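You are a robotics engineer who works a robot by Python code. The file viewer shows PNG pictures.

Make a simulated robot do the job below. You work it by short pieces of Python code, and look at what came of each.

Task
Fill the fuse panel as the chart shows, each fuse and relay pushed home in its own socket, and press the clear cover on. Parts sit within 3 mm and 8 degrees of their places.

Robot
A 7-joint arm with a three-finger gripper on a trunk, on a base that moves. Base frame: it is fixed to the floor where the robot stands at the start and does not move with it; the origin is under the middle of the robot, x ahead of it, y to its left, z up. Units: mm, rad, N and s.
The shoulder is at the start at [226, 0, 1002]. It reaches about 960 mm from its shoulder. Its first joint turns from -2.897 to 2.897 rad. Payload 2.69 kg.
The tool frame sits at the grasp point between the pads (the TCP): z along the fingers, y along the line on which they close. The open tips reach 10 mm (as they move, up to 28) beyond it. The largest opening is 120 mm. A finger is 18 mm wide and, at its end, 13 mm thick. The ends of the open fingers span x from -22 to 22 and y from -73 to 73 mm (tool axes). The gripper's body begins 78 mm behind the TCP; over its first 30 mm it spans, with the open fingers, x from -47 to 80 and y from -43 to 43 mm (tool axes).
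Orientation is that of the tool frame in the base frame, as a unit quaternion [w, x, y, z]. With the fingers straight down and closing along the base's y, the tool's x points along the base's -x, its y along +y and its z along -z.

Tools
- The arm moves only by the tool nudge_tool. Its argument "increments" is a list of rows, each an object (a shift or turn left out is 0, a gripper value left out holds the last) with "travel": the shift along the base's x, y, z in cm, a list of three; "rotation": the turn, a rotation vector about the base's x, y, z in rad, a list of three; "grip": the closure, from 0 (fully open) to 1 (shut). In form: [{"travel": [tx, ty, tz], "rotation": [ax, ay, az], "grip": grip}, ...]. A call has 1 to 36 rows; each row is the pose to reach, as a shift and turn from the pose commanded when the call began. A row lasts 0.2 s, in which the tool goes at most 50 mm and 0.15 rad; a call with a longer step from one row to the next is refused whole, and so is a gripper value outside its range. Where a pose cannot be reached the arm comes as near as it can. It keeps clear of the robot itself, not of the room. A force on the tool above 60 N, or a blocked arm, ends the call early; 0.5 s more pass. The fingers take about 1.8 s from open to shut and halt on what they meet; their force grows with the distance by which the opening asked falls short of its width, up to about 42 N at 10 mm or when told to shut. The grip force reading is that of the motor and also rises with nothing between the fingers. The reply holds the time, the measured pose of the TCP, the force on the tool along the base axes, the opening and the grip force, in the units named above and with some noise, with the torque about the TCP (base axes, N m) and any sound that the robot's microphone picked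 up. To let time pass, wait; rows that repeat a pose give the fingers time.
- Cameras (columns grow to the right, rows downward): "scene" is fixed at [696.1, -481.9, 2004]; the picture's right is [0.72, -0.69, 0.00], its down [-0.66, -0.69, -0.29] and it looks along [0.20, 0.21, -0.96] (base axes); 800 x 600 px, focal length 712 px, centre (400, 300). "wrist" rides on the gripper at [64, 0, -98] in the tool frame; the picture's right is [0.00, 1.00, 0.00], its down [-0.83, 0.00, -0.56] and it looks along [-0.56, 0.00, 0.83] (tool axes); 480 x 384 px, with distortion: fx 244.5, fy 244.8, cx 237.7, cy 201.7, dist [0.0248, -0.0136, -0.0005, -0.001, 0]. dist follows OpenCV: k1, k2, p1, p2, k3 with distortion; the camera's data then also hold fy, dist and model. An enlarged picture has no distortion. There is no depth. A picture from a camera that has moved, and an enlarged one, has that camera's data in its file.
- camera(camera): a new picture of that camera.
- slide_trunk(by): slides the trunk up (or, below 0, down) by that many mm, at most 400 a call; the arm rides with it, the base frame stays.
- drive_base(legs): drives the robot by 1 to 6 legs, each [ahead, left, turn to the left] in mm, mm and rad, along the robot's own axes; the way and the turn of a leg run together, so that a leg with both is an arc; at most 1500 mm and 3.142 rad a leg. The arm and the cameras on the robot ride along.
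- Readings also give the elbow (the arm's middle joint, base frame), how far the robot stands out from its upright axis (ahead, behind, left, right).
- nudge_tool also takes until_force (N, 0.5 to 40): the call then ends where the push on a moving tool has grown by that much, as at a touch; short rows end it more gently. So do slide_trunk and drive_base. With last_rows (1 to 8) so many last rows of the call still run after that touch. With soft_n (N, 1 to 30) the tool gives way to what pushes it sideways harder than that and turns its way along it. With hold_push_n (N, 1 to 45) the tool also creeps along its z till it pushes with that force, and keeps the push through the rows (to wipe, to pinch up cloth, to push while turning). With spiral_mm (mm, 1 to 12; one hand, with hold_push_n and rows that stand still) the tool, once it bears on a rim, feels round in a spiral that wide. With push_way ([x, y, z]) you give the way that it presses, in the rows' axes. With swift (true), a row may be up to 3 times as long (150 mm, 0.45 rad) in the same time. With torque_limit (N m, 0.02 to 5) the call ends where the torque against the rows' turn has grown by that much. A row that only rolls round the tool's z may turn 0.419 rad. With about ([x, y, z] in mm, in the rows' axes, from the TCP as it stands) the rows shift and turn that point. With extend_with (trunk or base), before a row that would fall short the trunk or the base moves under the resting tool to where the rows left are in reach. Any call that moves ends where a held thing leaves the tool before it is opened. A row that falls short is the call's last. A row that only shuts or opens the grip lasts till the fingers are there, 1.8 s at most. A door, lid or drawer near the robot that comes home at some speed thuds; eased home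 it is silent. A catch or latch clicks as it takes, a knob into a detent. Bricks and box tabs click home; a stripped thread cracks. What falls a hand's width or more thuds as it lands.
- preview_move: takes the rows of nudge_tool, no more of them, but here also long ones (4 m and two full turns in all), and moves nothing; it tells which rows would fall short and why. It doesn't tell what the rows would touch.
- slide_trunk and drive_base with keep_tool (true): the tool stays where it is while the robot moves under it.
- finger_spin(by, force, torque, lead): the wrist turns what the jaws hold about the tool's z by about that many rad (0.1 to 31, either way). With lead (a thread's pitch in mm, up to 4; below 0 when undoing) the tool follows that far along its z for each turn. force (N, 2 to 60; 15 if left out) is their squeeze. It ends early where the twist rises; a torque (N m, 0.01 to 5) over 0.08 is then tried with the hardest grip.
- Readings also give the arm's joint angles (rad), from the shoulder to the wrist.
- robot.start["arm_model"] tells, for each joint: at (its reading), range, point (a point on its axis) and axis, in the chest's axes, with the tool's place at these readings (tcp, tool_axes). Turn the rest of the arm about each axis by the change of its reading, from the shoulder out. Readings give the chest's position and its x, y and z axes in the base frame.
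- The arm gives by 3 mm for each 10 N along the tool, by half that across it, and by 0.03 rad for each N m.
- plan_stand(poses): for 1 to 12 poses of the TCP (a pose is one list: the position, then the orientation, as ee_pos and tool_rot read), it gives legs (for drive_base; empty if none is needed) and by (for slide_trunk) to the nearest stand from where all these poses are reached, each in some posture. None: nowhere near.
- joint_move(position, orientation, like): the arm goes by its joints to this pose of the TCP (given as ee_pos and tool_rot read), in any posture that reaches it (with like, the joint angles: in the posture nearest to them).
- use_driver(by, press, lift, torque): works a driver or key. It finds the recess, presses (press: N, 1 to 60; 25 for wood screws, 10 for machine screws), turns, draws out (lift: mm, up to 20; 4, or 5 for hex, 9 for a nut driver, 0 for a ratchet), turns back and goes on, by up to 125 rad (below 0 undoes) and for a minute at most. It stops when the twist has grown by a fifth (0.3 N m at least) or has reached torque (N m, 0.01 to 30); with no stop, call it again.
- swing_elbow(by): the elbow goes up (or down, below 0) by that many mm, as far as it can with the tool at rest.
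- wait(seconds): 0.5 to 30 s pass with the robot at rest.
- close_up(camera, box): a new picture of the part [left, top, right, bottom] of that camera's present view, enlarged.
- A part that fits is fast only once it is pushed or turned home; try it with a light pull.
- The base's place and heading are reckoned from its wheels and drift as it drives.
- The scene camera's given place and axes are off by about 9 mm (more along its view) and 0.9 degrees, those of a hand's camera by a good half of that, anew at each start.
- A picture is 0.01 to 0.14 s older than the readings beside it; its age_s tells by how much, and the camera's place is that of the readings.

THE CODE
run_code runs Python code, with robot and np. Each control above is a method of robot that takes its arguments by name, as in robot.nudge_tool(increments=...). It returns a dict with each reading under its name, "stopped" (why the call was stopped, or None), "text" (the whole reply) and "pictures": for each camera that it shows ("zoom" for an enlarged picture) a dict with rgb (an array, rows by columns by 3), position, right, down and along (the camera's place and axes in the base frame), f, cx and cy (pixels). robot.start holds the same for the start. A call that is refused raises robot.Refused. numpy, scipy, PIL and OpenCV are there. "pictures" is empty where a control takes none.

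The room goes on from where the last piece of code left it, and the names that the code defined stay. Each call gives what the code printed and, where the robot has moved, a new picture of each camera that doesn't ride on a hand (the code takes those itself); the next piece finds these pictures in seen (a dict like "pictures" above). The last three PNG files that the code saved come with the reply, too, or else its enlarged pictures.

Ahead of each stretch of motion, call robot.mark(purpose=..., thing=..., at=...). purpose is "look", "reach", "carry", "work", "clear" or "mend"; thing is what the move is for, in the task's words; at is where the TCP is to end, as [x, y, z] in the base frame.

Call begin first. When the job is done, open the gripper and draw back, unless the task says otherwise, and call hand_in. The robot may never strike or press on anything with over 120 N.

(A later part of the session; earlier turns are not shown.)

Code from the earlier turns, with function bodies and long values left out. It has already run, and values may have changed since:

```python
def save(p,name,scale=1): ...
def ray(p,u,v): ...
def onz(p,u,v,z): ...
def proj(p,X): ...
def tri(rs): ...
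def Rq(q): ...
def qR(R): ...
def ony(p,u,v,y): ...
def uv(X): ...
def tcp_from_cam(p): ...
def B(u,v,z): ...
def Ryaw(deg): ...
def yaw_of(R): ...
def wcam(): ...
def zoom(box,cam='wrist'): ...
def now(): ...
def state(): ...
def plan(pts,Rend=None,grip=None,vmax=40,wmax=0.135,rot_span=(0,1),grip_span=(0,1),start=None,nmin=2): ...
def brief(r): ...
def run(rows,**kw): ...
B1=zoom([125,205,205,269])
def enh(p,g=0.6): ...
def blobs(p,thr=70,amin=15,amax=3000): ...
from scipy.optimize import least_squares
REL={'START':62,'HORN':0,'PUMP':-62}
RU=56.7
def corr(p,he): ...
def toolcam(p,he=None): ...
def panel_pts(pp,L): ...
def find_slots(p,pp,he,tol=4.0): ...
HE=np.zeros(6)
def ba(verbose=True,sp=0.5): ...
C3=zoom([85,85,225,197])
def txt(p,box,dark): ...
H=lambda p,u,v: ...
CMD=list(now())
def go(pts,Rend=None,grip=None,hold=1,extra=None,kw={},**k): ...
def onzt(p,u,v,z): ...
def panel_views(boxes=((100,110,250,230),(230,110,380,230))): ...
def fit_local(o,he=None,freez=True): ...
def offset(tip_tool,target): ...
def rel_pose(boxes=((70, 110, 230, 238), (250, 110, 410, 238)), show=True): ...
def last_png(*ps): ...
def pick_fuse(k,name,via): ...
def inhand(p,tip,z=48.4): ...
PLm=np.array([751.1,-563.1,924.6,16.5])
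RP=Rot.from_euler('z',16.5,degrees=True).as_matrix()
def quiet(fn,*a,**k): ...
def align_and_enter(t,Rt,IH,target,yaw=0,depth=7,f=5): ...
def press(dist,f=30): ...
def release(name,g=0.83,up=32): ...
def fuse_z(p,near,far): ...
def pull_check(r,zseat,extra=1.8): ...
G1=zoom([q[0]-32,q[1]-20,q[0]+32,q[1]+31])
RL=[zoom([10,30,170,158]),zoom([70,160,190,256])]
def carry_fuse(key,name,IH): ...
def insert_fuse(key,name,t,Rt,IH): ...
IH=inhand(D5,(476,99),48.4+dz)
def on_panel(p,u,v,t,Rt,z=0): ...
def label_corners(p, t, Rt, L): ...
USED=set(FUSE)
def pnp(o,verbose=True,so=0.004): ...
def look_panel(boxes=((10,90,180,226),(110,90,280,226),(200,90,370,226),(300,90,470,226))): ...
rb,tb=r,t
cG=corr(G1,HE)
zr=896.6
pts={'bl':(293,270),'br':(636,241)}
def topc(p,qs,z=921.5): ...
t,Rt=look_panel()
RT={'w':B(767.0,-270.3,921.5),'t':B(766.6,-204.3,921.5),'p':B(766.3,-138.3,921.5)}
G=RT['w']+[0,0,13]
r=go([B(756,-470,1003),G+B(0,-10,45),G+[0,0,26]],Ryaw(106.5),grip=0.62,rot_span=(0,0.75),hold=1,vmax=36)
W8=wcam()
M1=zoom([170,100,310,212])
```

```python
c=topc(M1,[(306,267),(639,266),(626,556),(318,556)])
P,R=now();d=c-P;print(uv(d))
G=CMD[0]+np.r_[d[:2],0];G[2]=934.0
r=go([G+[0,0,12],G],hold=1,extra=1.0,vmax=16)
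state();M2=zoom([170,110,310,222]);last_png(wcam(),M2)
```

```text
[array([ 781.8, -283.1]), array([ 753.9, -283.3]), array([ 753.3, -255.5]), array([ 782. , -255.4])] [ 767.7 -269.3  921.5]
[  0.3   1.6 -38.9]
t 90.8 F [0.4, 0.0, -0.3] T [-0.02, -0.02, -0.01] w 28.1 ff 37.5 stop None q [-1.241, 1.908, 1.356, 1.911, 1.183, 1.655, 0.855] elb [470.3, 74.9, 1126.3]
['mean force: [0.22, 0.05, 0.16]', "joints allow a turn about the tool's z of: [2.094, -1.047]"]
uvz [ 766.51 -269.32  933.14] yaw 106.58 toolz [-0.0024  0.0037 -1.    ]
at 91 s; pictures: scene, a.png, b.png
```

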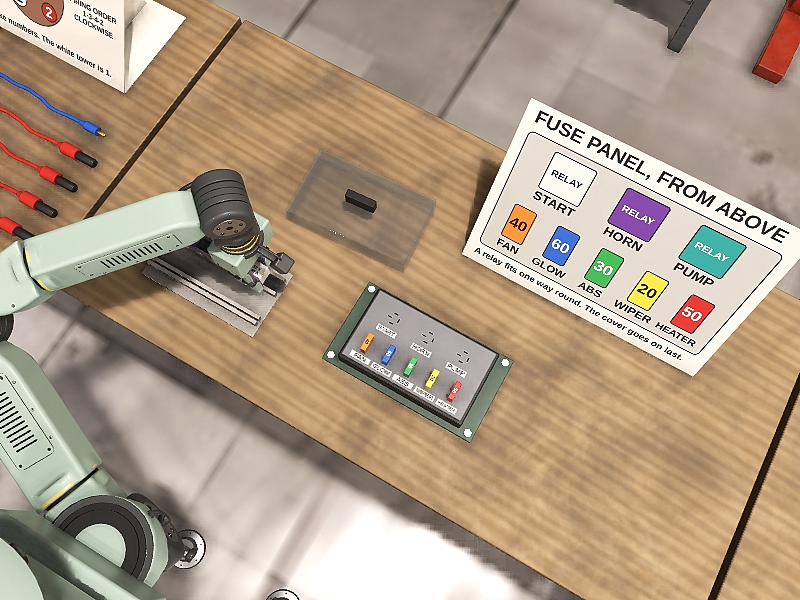

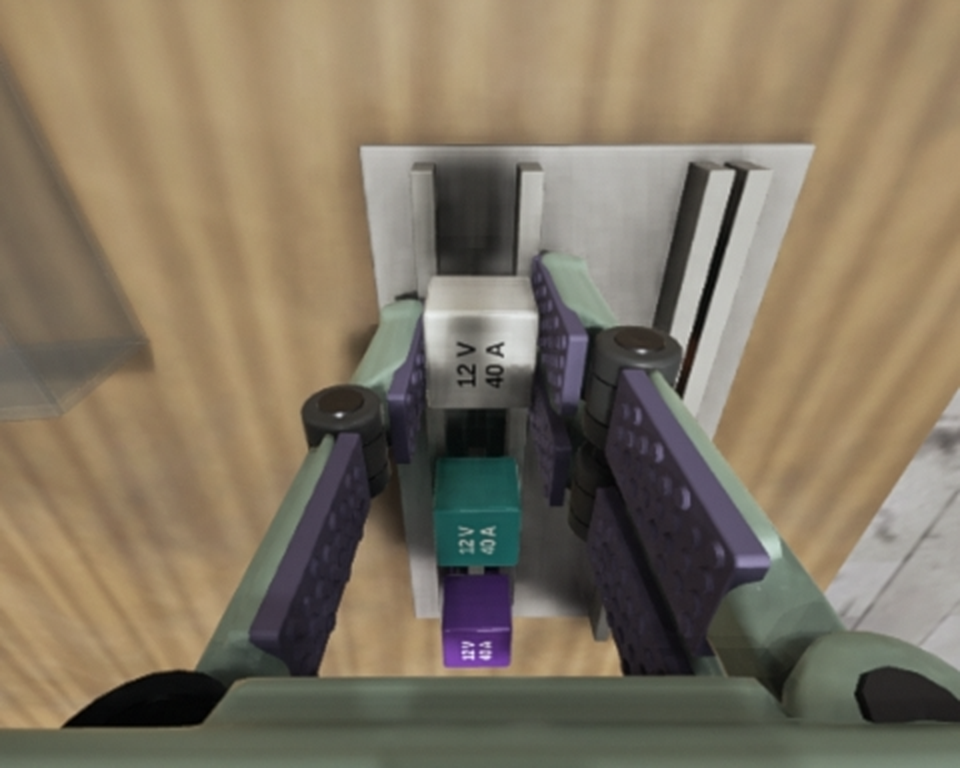

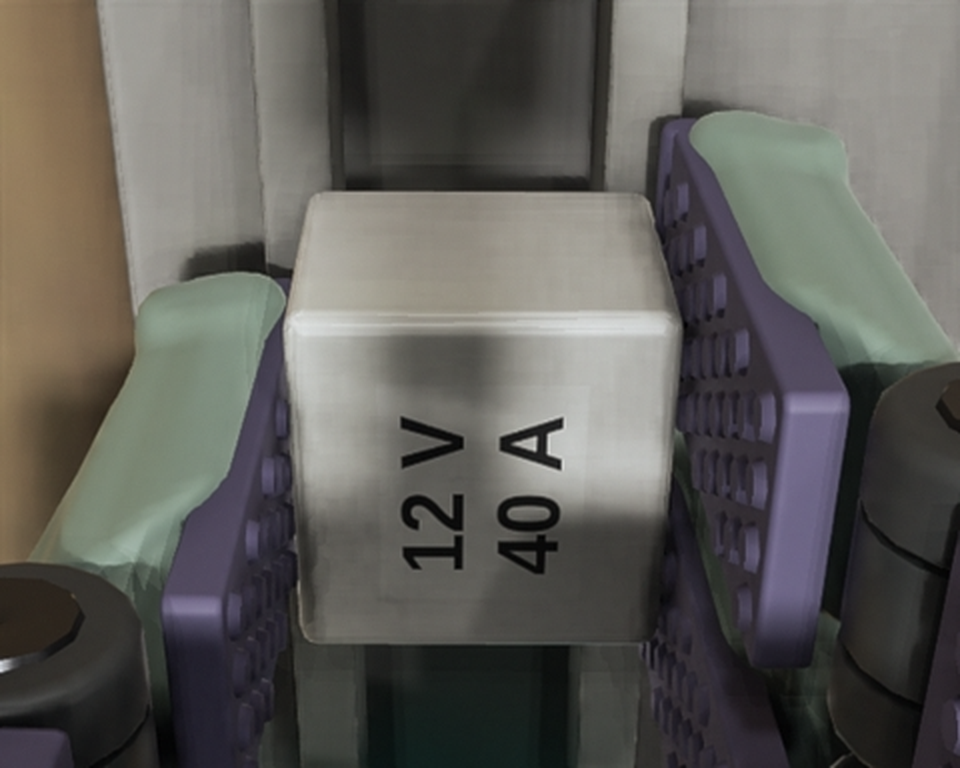

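```python
def relay_inhand(p,bot,near,far,verbose=True):
    # each: (row, left col, right col) in the doubled picture
    c=toolcam(p)
    def res(x):
        xc,yc,zt=x;r=[]
        for (row,l,rr),(dx,dz),(dx2,dz2) in [(bot,(13.9,24.4),(13.2,24.0)),(near,(13.7,0.3),(13.2,1.0)),(far,(-13.6,0.2),(-13.0,1.0))]:
            q=proj(c,[[xc+dx,yc,zt+dz],[xc+dx2,yc-14,zt+dz2],[xc+dx2,yc+14,zt+dz2]])*2+0.5
            w=0.4 if dz==0.3 else 1
            r+=[(q[0,1]-row)*w,q[1,0]-l,q[2,0]-rr]
        return np.array(r)
    s=least_squares(res,[0,0,12.]);print('relay xc,yc,ztop',s.x.round(2),s.fun.round(1));return s.x
xr=relay_inhand(M2,(192,308,651),(318,285,683),(644,299,658))
IH=np.array([xr[0],xr[1],xr[2]+25+11.3])
def carry_relay(key,name,IH):
    T=panel_pts(PLm,(RU,REL[key],0))[0]
    Rr=Ryaw(16.5);E=T-Rr@IH
    robot.mark(purpose='carry',thing=name+' to the '+key+' socket',at=list((E-[0,0,11.3]).round(0)))
    P=CMD[0];at=lambda X,z:np.r_[X[:2],z]
    if key=='START': via=[P+[0,0,24],P+B(4,-25,54),at(E+B(-2,36,0),992),at(E+B(0,2,0),987)]
    else: via=[P+[0,0,26],P+B(4,-25,68),at(E+B(-2,52,0),1016),at(E+B(0,3,0),1003)]
    return go(via+[E+[0,0,5]],Rr,rot_span=(0.2,0.8),hold=2)
r=carry_relay('START','white relay',IH)
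state()
t,Rt=look_panel();tip=t+Rt@IH;print('pin centre',(tip-[RU,62,0]).round(2))
M3=zoom([170,110,310,222]);last_png(wcam(),M3)
```

```text
relay xc,yc,ztop [ 0.4  -0.03 10.24] [ 1.8 -2.1  0.1 -0.4 -2.9  0.4 -1.5  3.5  1.2]
t 94.5 F [0.1, 0.1, -1.4] T [0.02, -0.01, 0.01] w 28.1 ff 41.9 stop None q [-0.611, 1.861, 1.276, 1.689, 1.248, 1.815, 1.991] elb [664.2, -15.5, 1111.6]
['mean force: [0.4, -0.49, -0.56]', "joints allow a turn about the tool's z of: [1.047, -5.061]"]
uvz [ 807.06 -500.47  976.4 ] yaw 16.31 toolz [ 0.0077  0.0041 -1.    ]
n 27 res {} med 0.67 TCP [56.03 62.46 51.46] yaw -0.16 toolz [0.0033 0.0008]
pin centre [-0.91  0.46  4.92]
at 95 s; pictures: scene, a.png, b.png
```

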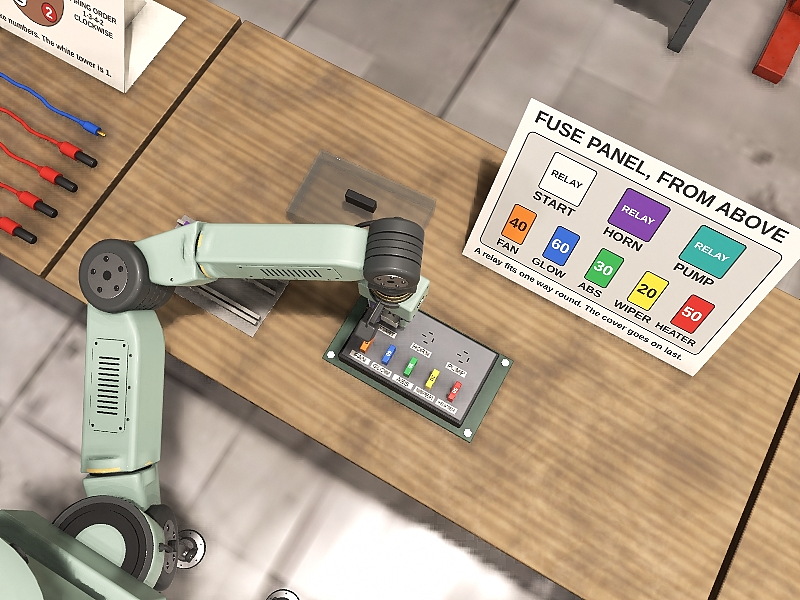

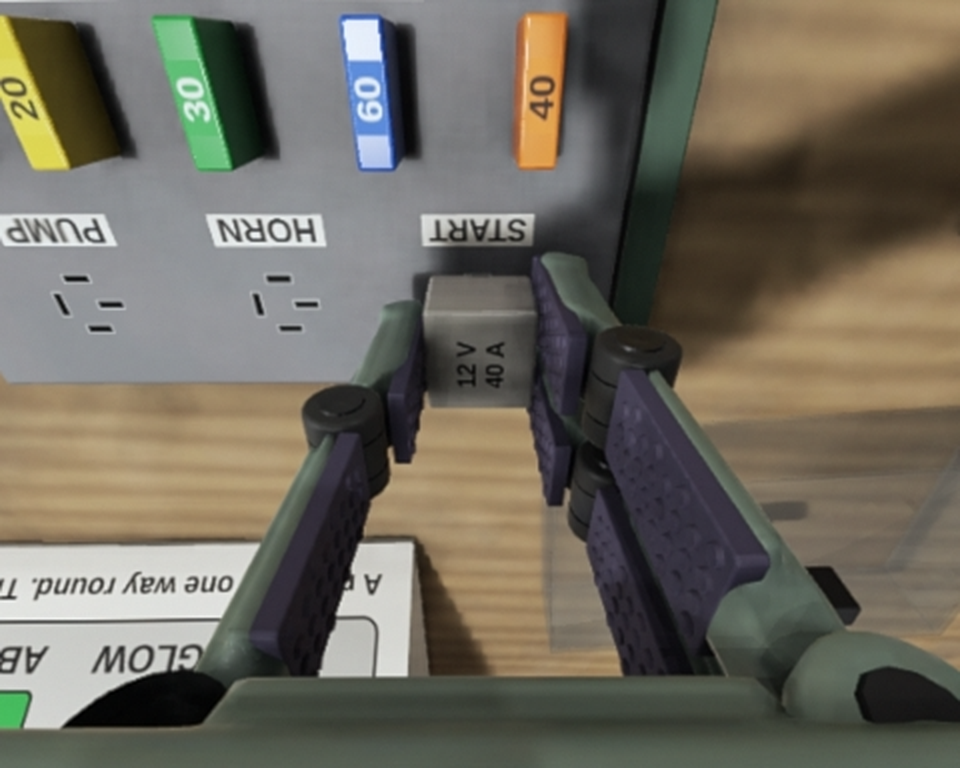

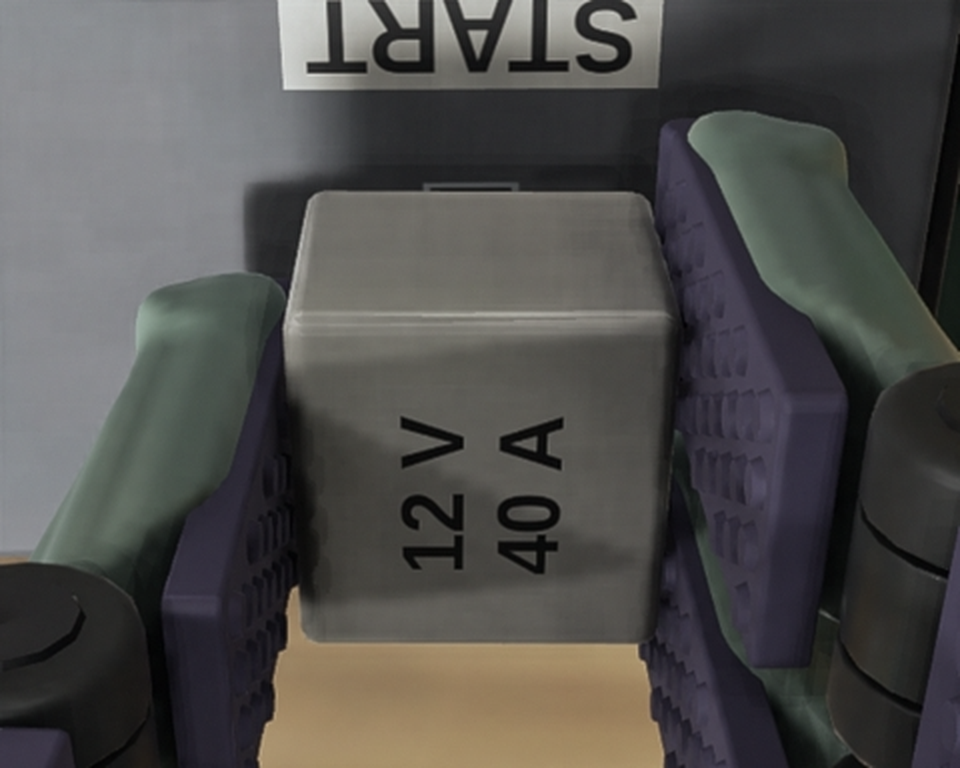

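```python
IH=np.array([0.15,-0.03,47.2])
def insert_relay(key,name,t,Rt,IH):
    tg=np.array([RU,REL[key],0.]);zs=IH[2]-11.3
    robot.mark(purpose='work',thing='push the '+name+' into the '+key+' socket',at=list((panel_pts(PLm,tg)[0]+[0,0,zs]).round(0)))
    USED.add(key)
    r=align_and_enter(t,Rt,IH,tg)
    t,Rt=look_panel();tip=t+Rt@IH;print('pin centre',(tip-tg).round(2))
    if tip[2]<-2.2:
        r=press(t[2]-zs+11-max(0,r['ft_force'][2])/2.3,f=35)
        t,Rt=look_panel()
    return r,t,Rt
r,t,Rt=insert_relay('START','white relay',t,Rt,IH)
M4=zoom([170,110,310,222]);last_png(M4)
```

```text
correct [ 0.82 -0.33 -4.26] [-0.21  0.13  0.16]
t 96.6 F [0.8, 1.5, -0.7] T [0.04, 0.02, 0.01] w 28.1 ff 41.3 stop stopped in row 7: the force on the tool changed by as much as was asked; the commanded pose now lies on the row's line, as far along as the tool got q [-0.611, 1.845, 1.286, 1.691, 1.255, 1.806, 1.993] elb [664.7, -14.0, 1110.6]
["joints allow a turn about the tool's z of: [1.047, -5.061]", "stopped in row 7: the force on the tool changed by as much as was asked; the commanded pose now lies on the row's line, as far along as the tool got"]
n 26 res {} med 0.65 TCP [57.72 62.19 42.29] yaw -0.15 toolz [-0.0042 -0.002 ]
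pin centre [ 0.67  0.06 -4.9 ]
t 98.2 F [1.7, 1.4, 21.6] T [0.15, 0.13, 0.03] w 28.1 ff 42.4 stop None q [-0.613, 1.834, 1.297, 1.705, 1.271, 1.794, 1.99] elb [663.7, -14.4, 1100.6]
["joints allow a turn about the tool's z of: [1.047, -5.061]", 'heard: snap']
n 24 res {} med 0.66 TCP [57.45 62.19 35.19] yaw -0.17 toolz [ 0.0009 -0.0025]
at 98 s; pictures: scene, a.png
```

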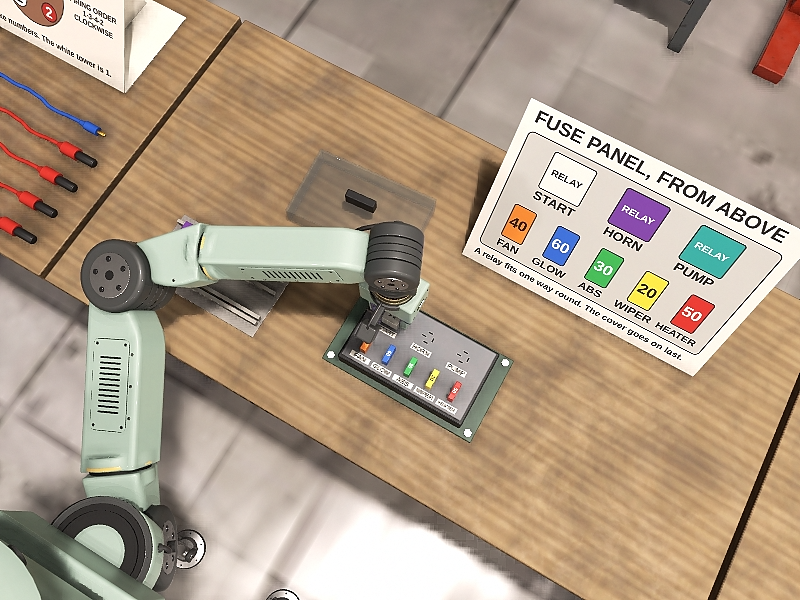

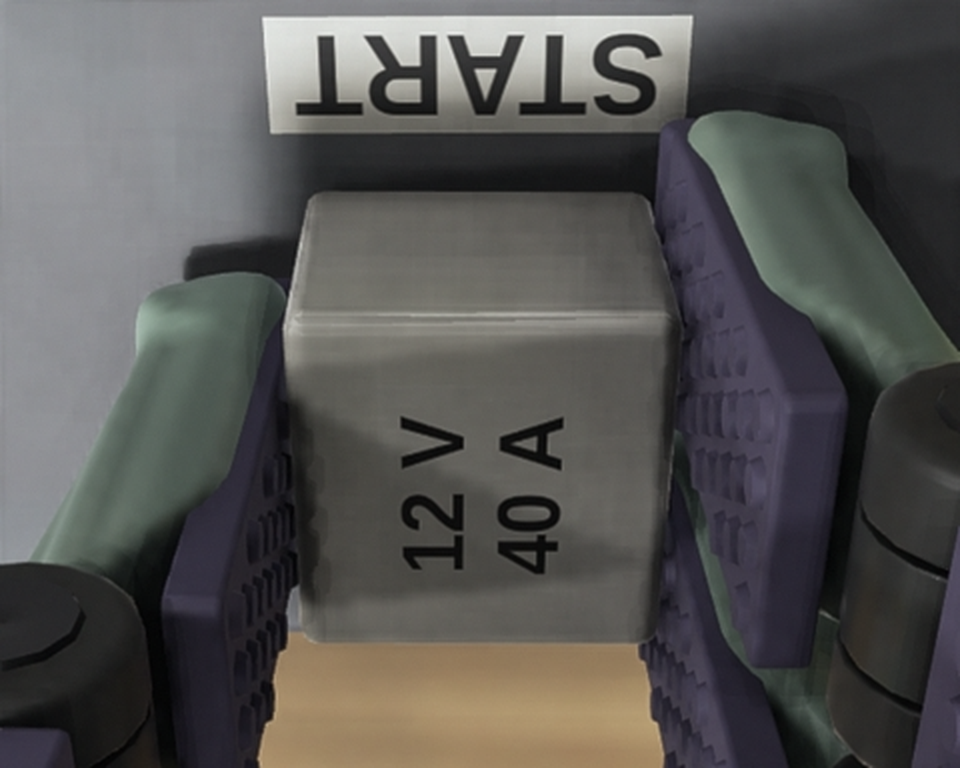

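```python
robot.mark(purpose='work',thing='check the white relay with a light pull',at=list(now()[0].round(0)))
assert pull_check(r,t[2])
release('white relay',g=0.66,up=34)
t,Rt=look_panel();print('pnp',uv(B(*PLm[:3])+RP@t),'cmd',uv(CMD[0]))
CMD[0]=0.3*CMD[0]+0.7*(B(*PLm[:3])+RP@t)
RT={'w':B(767.5,-269.5,922.5),'t':B(767.2,-203.5,922.5),'p':B(767.0,-137.5,922.5)}
G=RT['t']+[0,0,11.5]
robot.mark(purpose='reach',thing='teal relay',at=list(G.round(0)))
r=go([B(776,-372,985)],Ryaw(102),grip=0.62,hold=0)
state();W9=wcam()
q=proj(corr(W9,HE),B(767,-215,900))[0];print(q)
G3=zoom([q[0]-32,q[1]-20,q[0]+32,q[1]+31]);K3=zoom([0,60,200,220])
save(W9,'a.png',2);save(enh(G3),'b.png',2);save(K3,'c.png',2)
```

```text
t 98.9 F [-0.7, 0.8, -3.2] T [0.09, -0.04, -0.02] w 28.1 ff 41.8 stop None q [-0.613, 1.836, 1.295, 1.703, 1.265, 1.798, 1.988] elb [666.8, -10.7, 1102.8]
["joints allow a turn about the tool's z of: [1.047, -5.061]"]
n 24 res {} med 0.80 TCP [57.6  62.15 35.18] yaw -0.15 toolz [-0.0027 -0.0013]
t 100.4 F [0.1, -0.7, 0.2] T [0.0, -0.02, 0.02] w 40.9 ff 0.0 stop None q [-0.599, 1.883, 1.253, 1.644, 1.223, 1.847, 2.007] elb [666.7, -19.0, 1121.0]
["joints allow a turn about the tool's z of: [1.047, -5.061]"]
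n 32 res {} med 0.67 TCP [58.07 62.26 71.44] yaw -0.15 toolz [-0.0032 -0.002 ]
pnp [ 808.8 -500.5  996. ] cmd [ 808.5 -500.8  995.1]
t 103.9 F [0.8, 0.1, 0.5] T [-0.02, -0.02, 0.02] w 45.5 ff 0.1 stop None q [-1.016, 1.993, 1.29, 1.85, 1.091, 1.7, 0.724] elb [541.4, 41.6, 1157.2]
["joints allow a turn about the tool's z of: [2.269, -3.665]"]
uvz [ 775.38 -372.79  984.73] yaw 102.46 toolz [ 0.0069  0.0016 -1.    ]
[255.76869531 271.76426722]
at 104 s; pictures: scene, a.png, b.png, c.png
```

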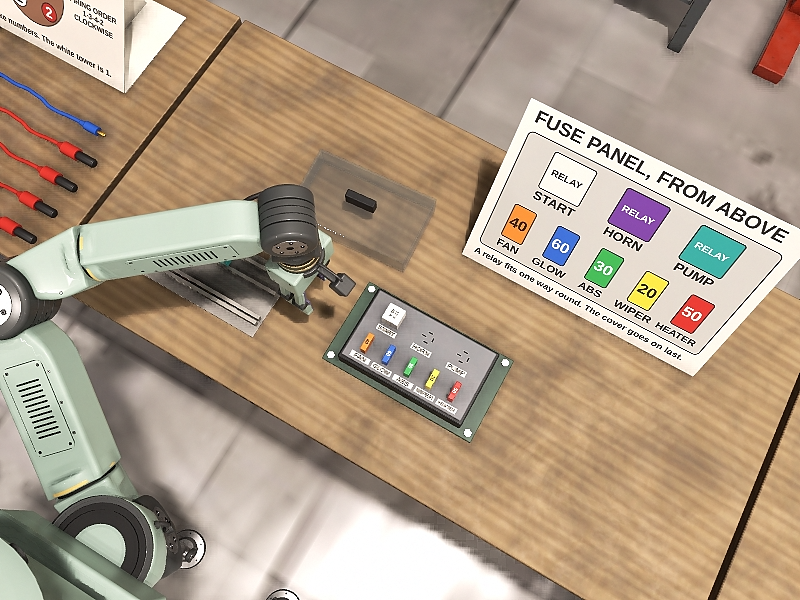

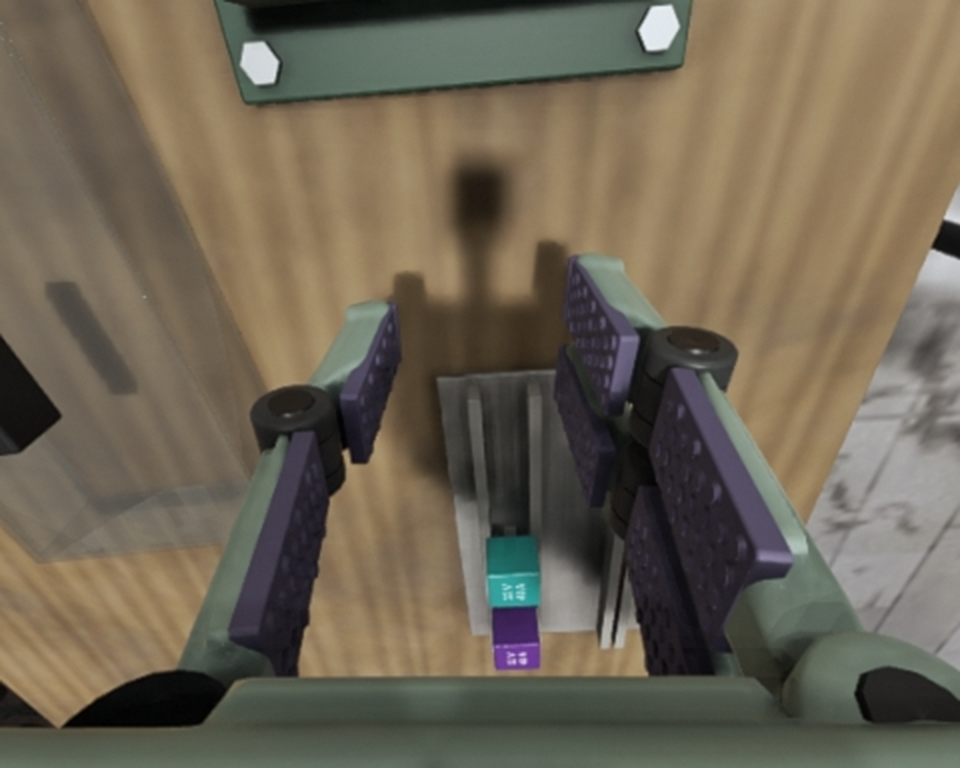

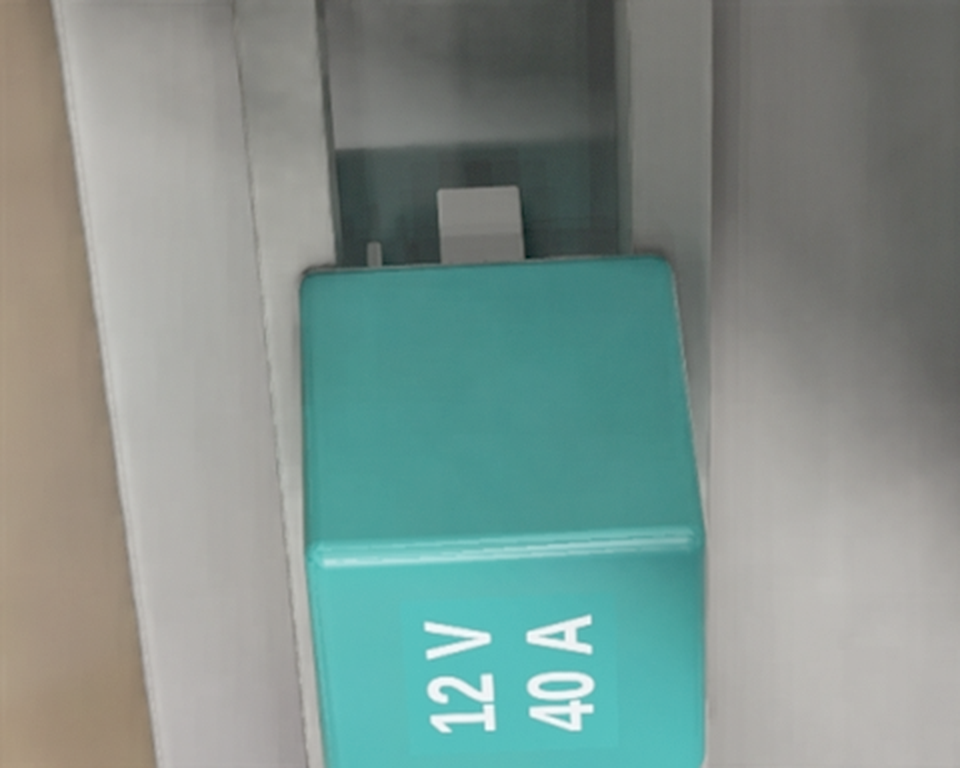

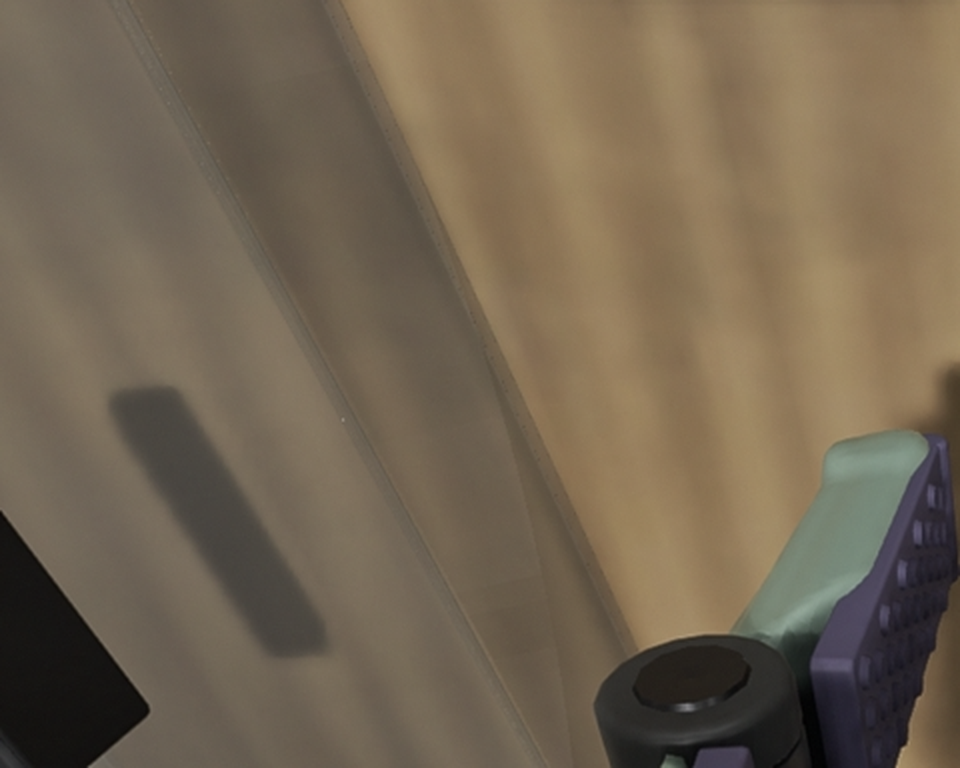

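```python
K4=zoom([0,200,130,304])
r=go([G+B(0,-10,42),G+[0,0,20],G],Ryaw(106.5),rot_span=(0,0.6),hold=1,extra=1.0,vmax=36)
state();M5=zoom([170,110,310,222]);last_png(K4,wcam(),M5)
```

```text
t 106.8 F [-0.5, 0.8, 0.3] T [0.0, 0.02, 0.02] w 27.9 ff 35.2 stop None q [-1.333, 1.854, 1.337, 1.848, 1.237, 1.703, 1.002] elb [442.5, 82.3, 1109.0]
['mean force: [0.21, 0.18, -0.09]', "joints allow a turn about the tool's z of: [1.92, -1.222]"]
uvz [ 767.01 -204.85  934.3 ] yaw 106.83 toolz [ 0.0079  0.     -1.    ]
at 107 s; pictures: scene, a.png, b.png, c.png
```

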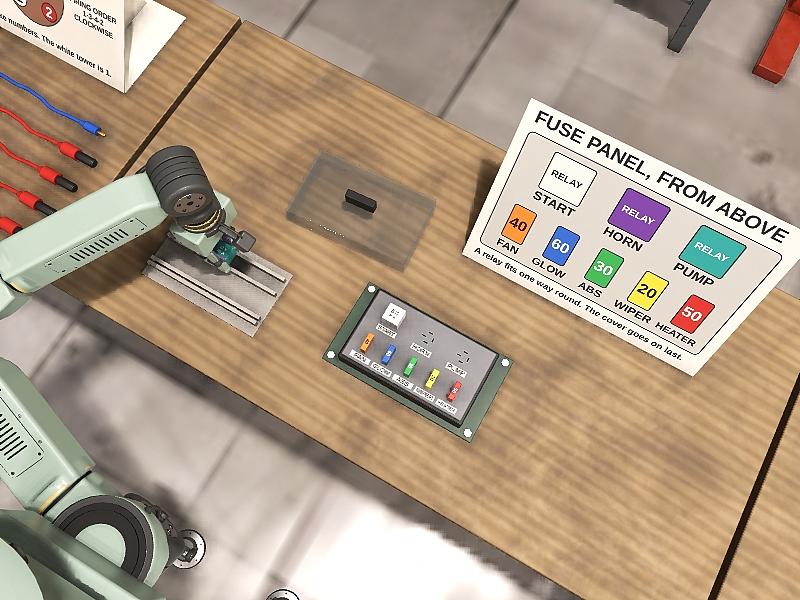

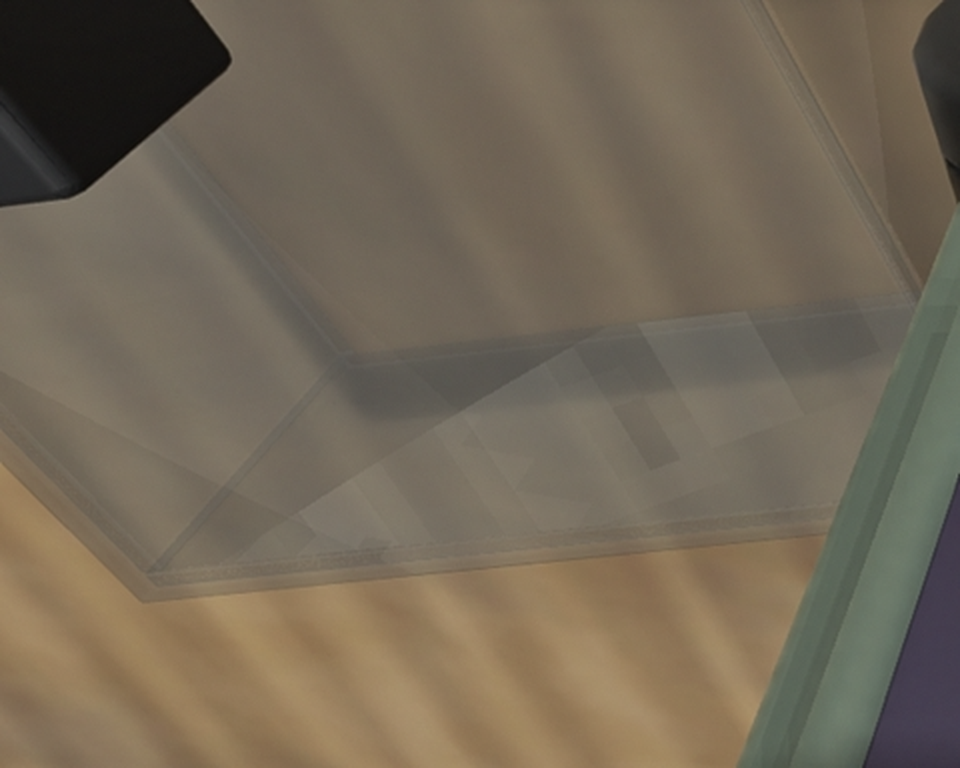

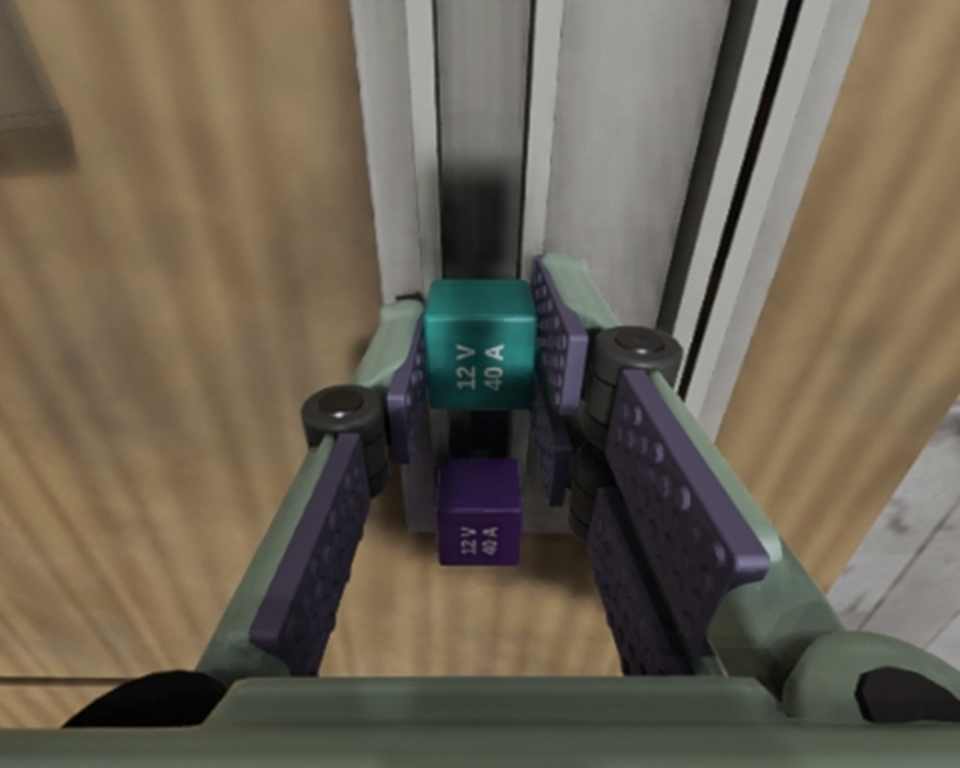

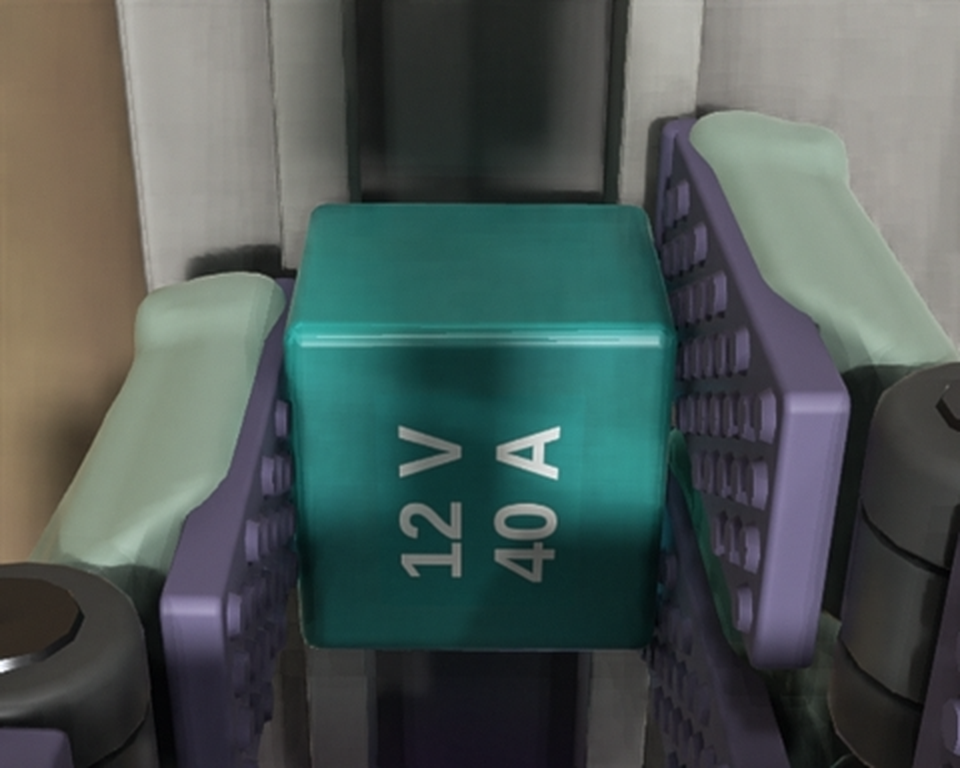

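```python
xr=relay_inhand(M5,(204,310,649),(329,286,678),(650,301,658))
IH=np.array([xr[0]+0.25,xr[1],xr[2]+25+11.3])
r=carry_relay('PUMP','teal relay',IH)
state()
t,Rt=look_panel();tip=t+Rt@IH;print('pin centre',(tip-[RU,-62,0]).round(2))
M6=zoom([170,110,310,222]);last_png(wcam(),M6)
```

```text
relay xc,yc,ztop [-0.92 -0.04 11.25] [ 1.1 -2.5 -0.2 -0.1 -1.7  2.3 -1.1  3.2 -1.3]
t 110.9 F [0.7, -0.6, -0.1] T [0.01, 0.01, 0.0] w 27.9 ff 42.1 stop None q [-0.286, 1.894, 1.361, 1.484, 1.257, 1.789, 1.873] elb [726.6, -107.2, 1120.0]
['mean force: [0.64, -0.28, -0.68]', "joints allow a turn about the tool's z of: [1.047, -4.887]"]
uvz [ 809.33 -627.12  975.95] yaw 16.89 toolz [-7.0e-04 -6.4e-03 -1.0e+00]
n 25 res {} med 0.55 TCP [ 57.62 -64.29  51.9 ] yaw 0.45 toolz [-0.0055 -0.0063]
pin centre [ 1.33 -2.63  4.35]
at 111 s; pictures: scene, a.png, b.png
```

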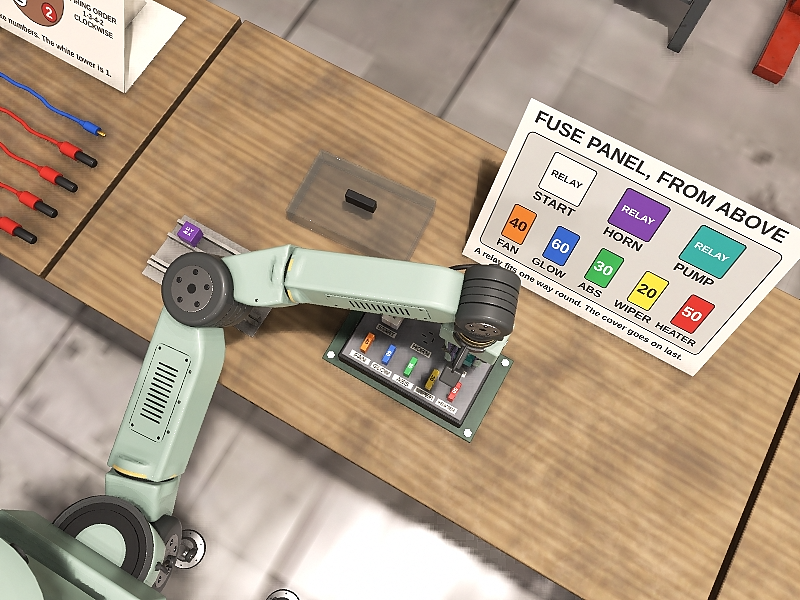

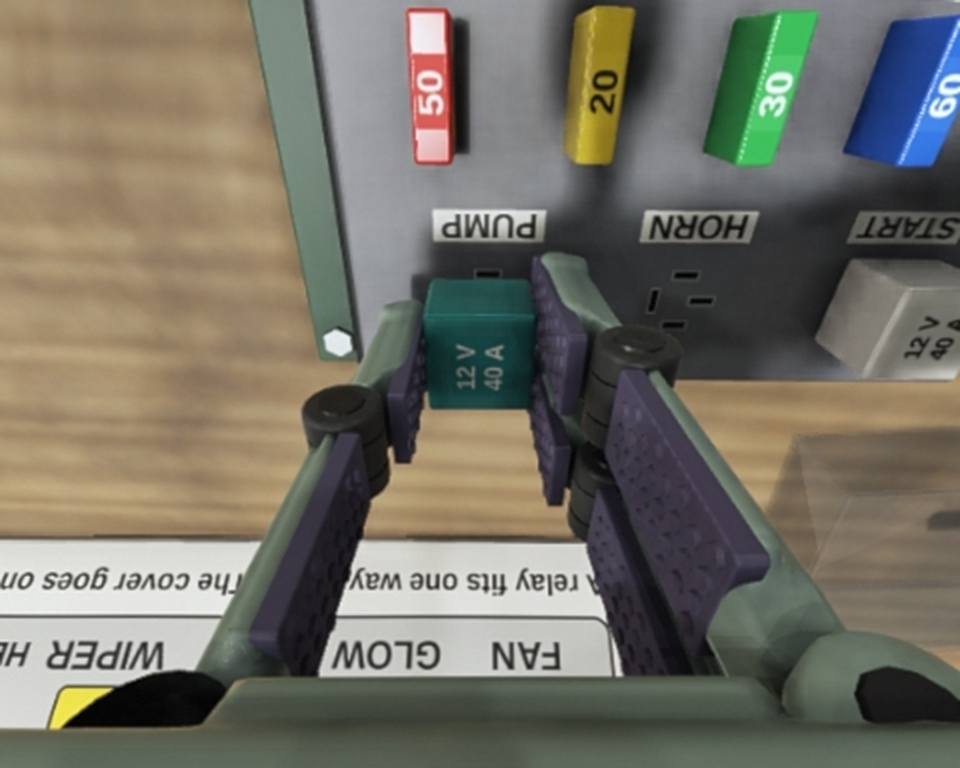

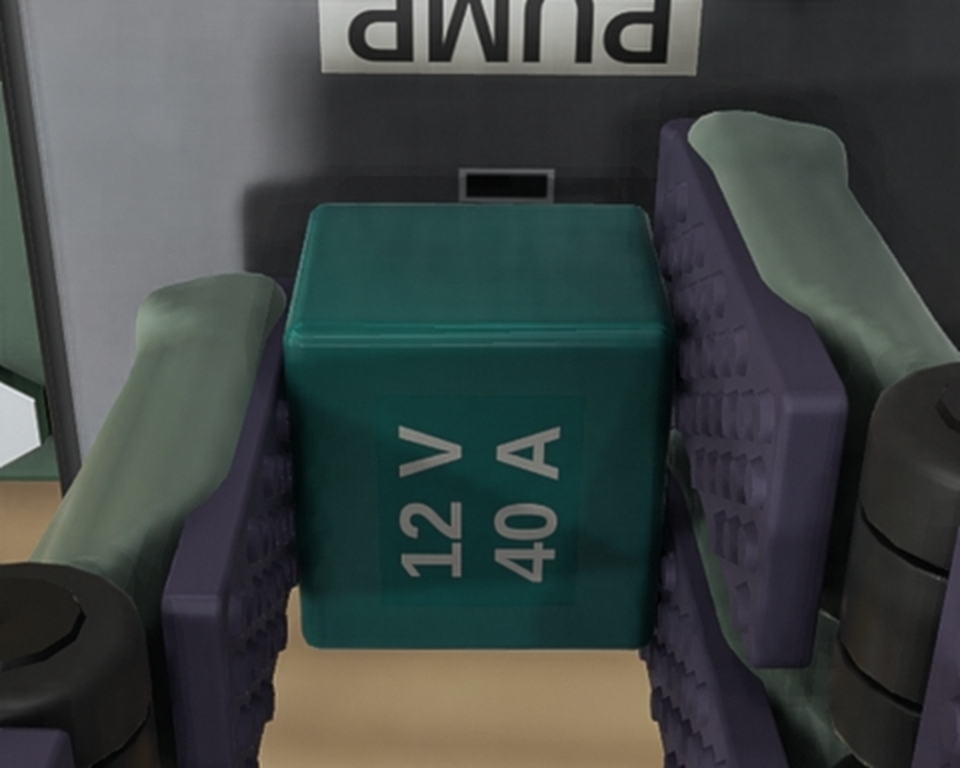

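```python
r,t,Rt=insert_relay('PUMP','teal relay',t,Rt,IH)
M7=zoom([170,110,310,222]);last_png(M7)
```

```text
correct [-1.59  2.43 -4.35] [ 0.32 -0.23 -0.45]
t 112.8 F [0.9, 0.0, 0.4] T [0.03, -0.01, 0.0] w 27.9 ff 41.5 stop stopped in row 7: the force on the tool changed by as much as was asked; the commanded pose now lies on the row's line, as far along as the tool got q [-0.3, 1.888, 1.361, 1.515, 1.264, 1.782, 1.869] elb [724.7, -102.1, 1119.4]
["joints allow a turn about the tool's z of: [1.047, -4.887]", "stopped in row 7: the force on the tool changed by as much as was asked; the commanded pose now lies on the row's line, as far along as the tool got"]
n 22 res {} med 0.47 TCP [ 54.47 -60.6   47.39] yaw -0.08 toolz [ 0.0066 -0.0033]
pin centre [-1.25  1.2  -0.15]
at 113 s; pictures: scene, a.png
```

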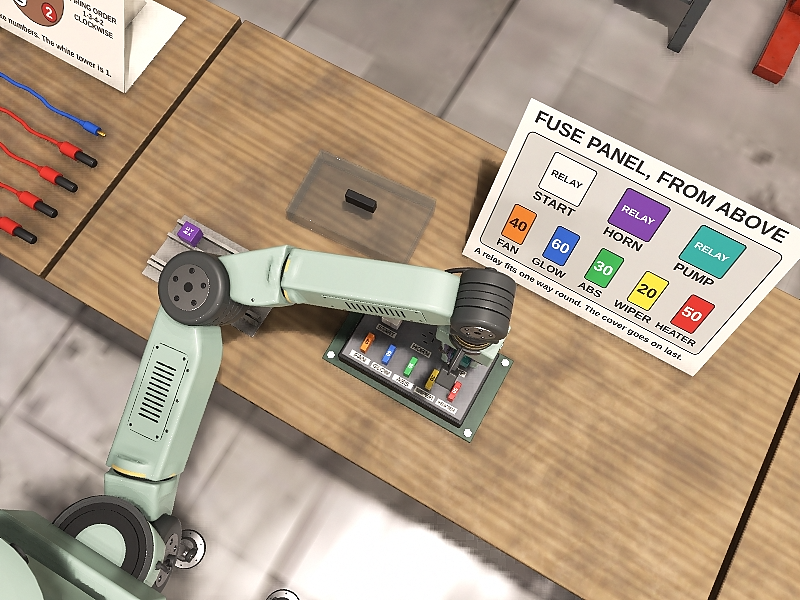

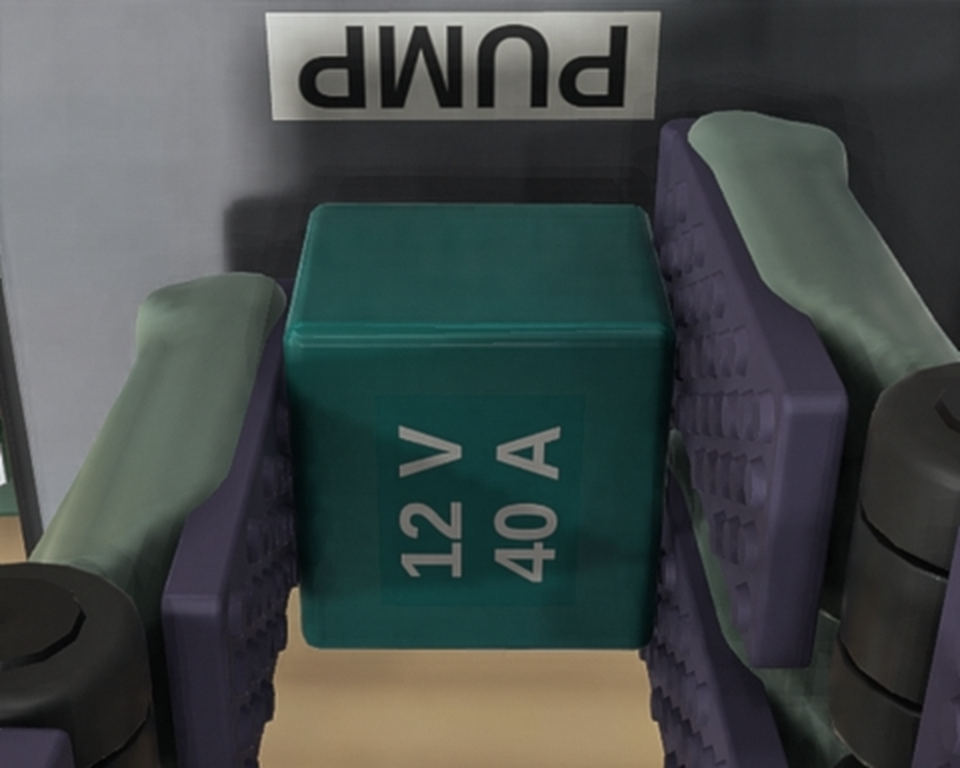

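```python
robot.mark(purpose='mend',thing='slide the teal relay onto the PUMP slots',at=list((panel_pts(PLm,(RU,-62,0))[0]+[0,0,42]).round(0)))
d=RP@np.array([1.25,-1.2,0])
rows=[dict(travel=[float(d[0]*s/10),float(d[1]*s/10),z/10]) for s,z in [(0.6,0.3),(1,0),(1,-1),(1,-2.5),(1,-4),(1,-6),(1,-7)]]
r=run(rows,until_force=6)
tg=np.array([RU,-62,0.]);zs=IH[2]-11.3
t,Rt=look_panel();tip=t+Rt@IH;print('pin centre',(tip-tg).round(2))
if tip[2]<-2.2:
    robot.mark(purpose='work',thing='push the teal relay into the PUMP socket',at=list((panel_pts(PLm,tg)[0]+[0,0,zs]).round(0)))
    r=press(t[2]-zs+11-max(0,r['ft_force'][2])/2.3,f=35)
    t,Rt=look_panel()
M7=zoom([170,110,310,222]);last_png(M7)
```

```text
t 114.8 F [0.8, 0.6, 0.5] T [-0.01, -0.09, -0.03] w 27.9 ff 41.7 stop stopped in row 7: the force on the tool changed by as much as was asked; the commanded pose now lies on the row's line, as far along as the tool got q [-0.302, 1.885, 1.365, 1.525, 1.274, 1.77, 1.866] elb [728.8, -100.3, 1118.6]
["joints allow a turn about the tool's z of: [1.047, -4.887]", "stopped in row 7: the force on the tool changed by as much as was asked; the commanded pose now lies on the row's line, as far along as the tool got"]
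n 21 res {} med 0.58 TCP [ 55.33 -61.77  43.57] yaw -0.11 toolz [ 0.0151 -0.0045]
pin centre [ 0.02 -0.03 -3.96]
t 116.5 F [6.2, 1.3, 22.2] T [-0.02, -0.11, -0.02] w 27.9 ff 42.0 stop None q [-0.305, 1.873, 1.374, 1.534, 1.283, 1.759, 1.864] elb [728.2, -97.3, 1116.9]
["joints allow a turn about the tool's z of: [1.047, -4.887]", 'heard: snap']
n 19 res {'HORNr': 12.2} med 0.72 TCP [ 55.52 -61.56  36.41] yaw -0.07 toolz [ 0.0111 -0.0092]
at 117 s; pictures: scene, a.png
```

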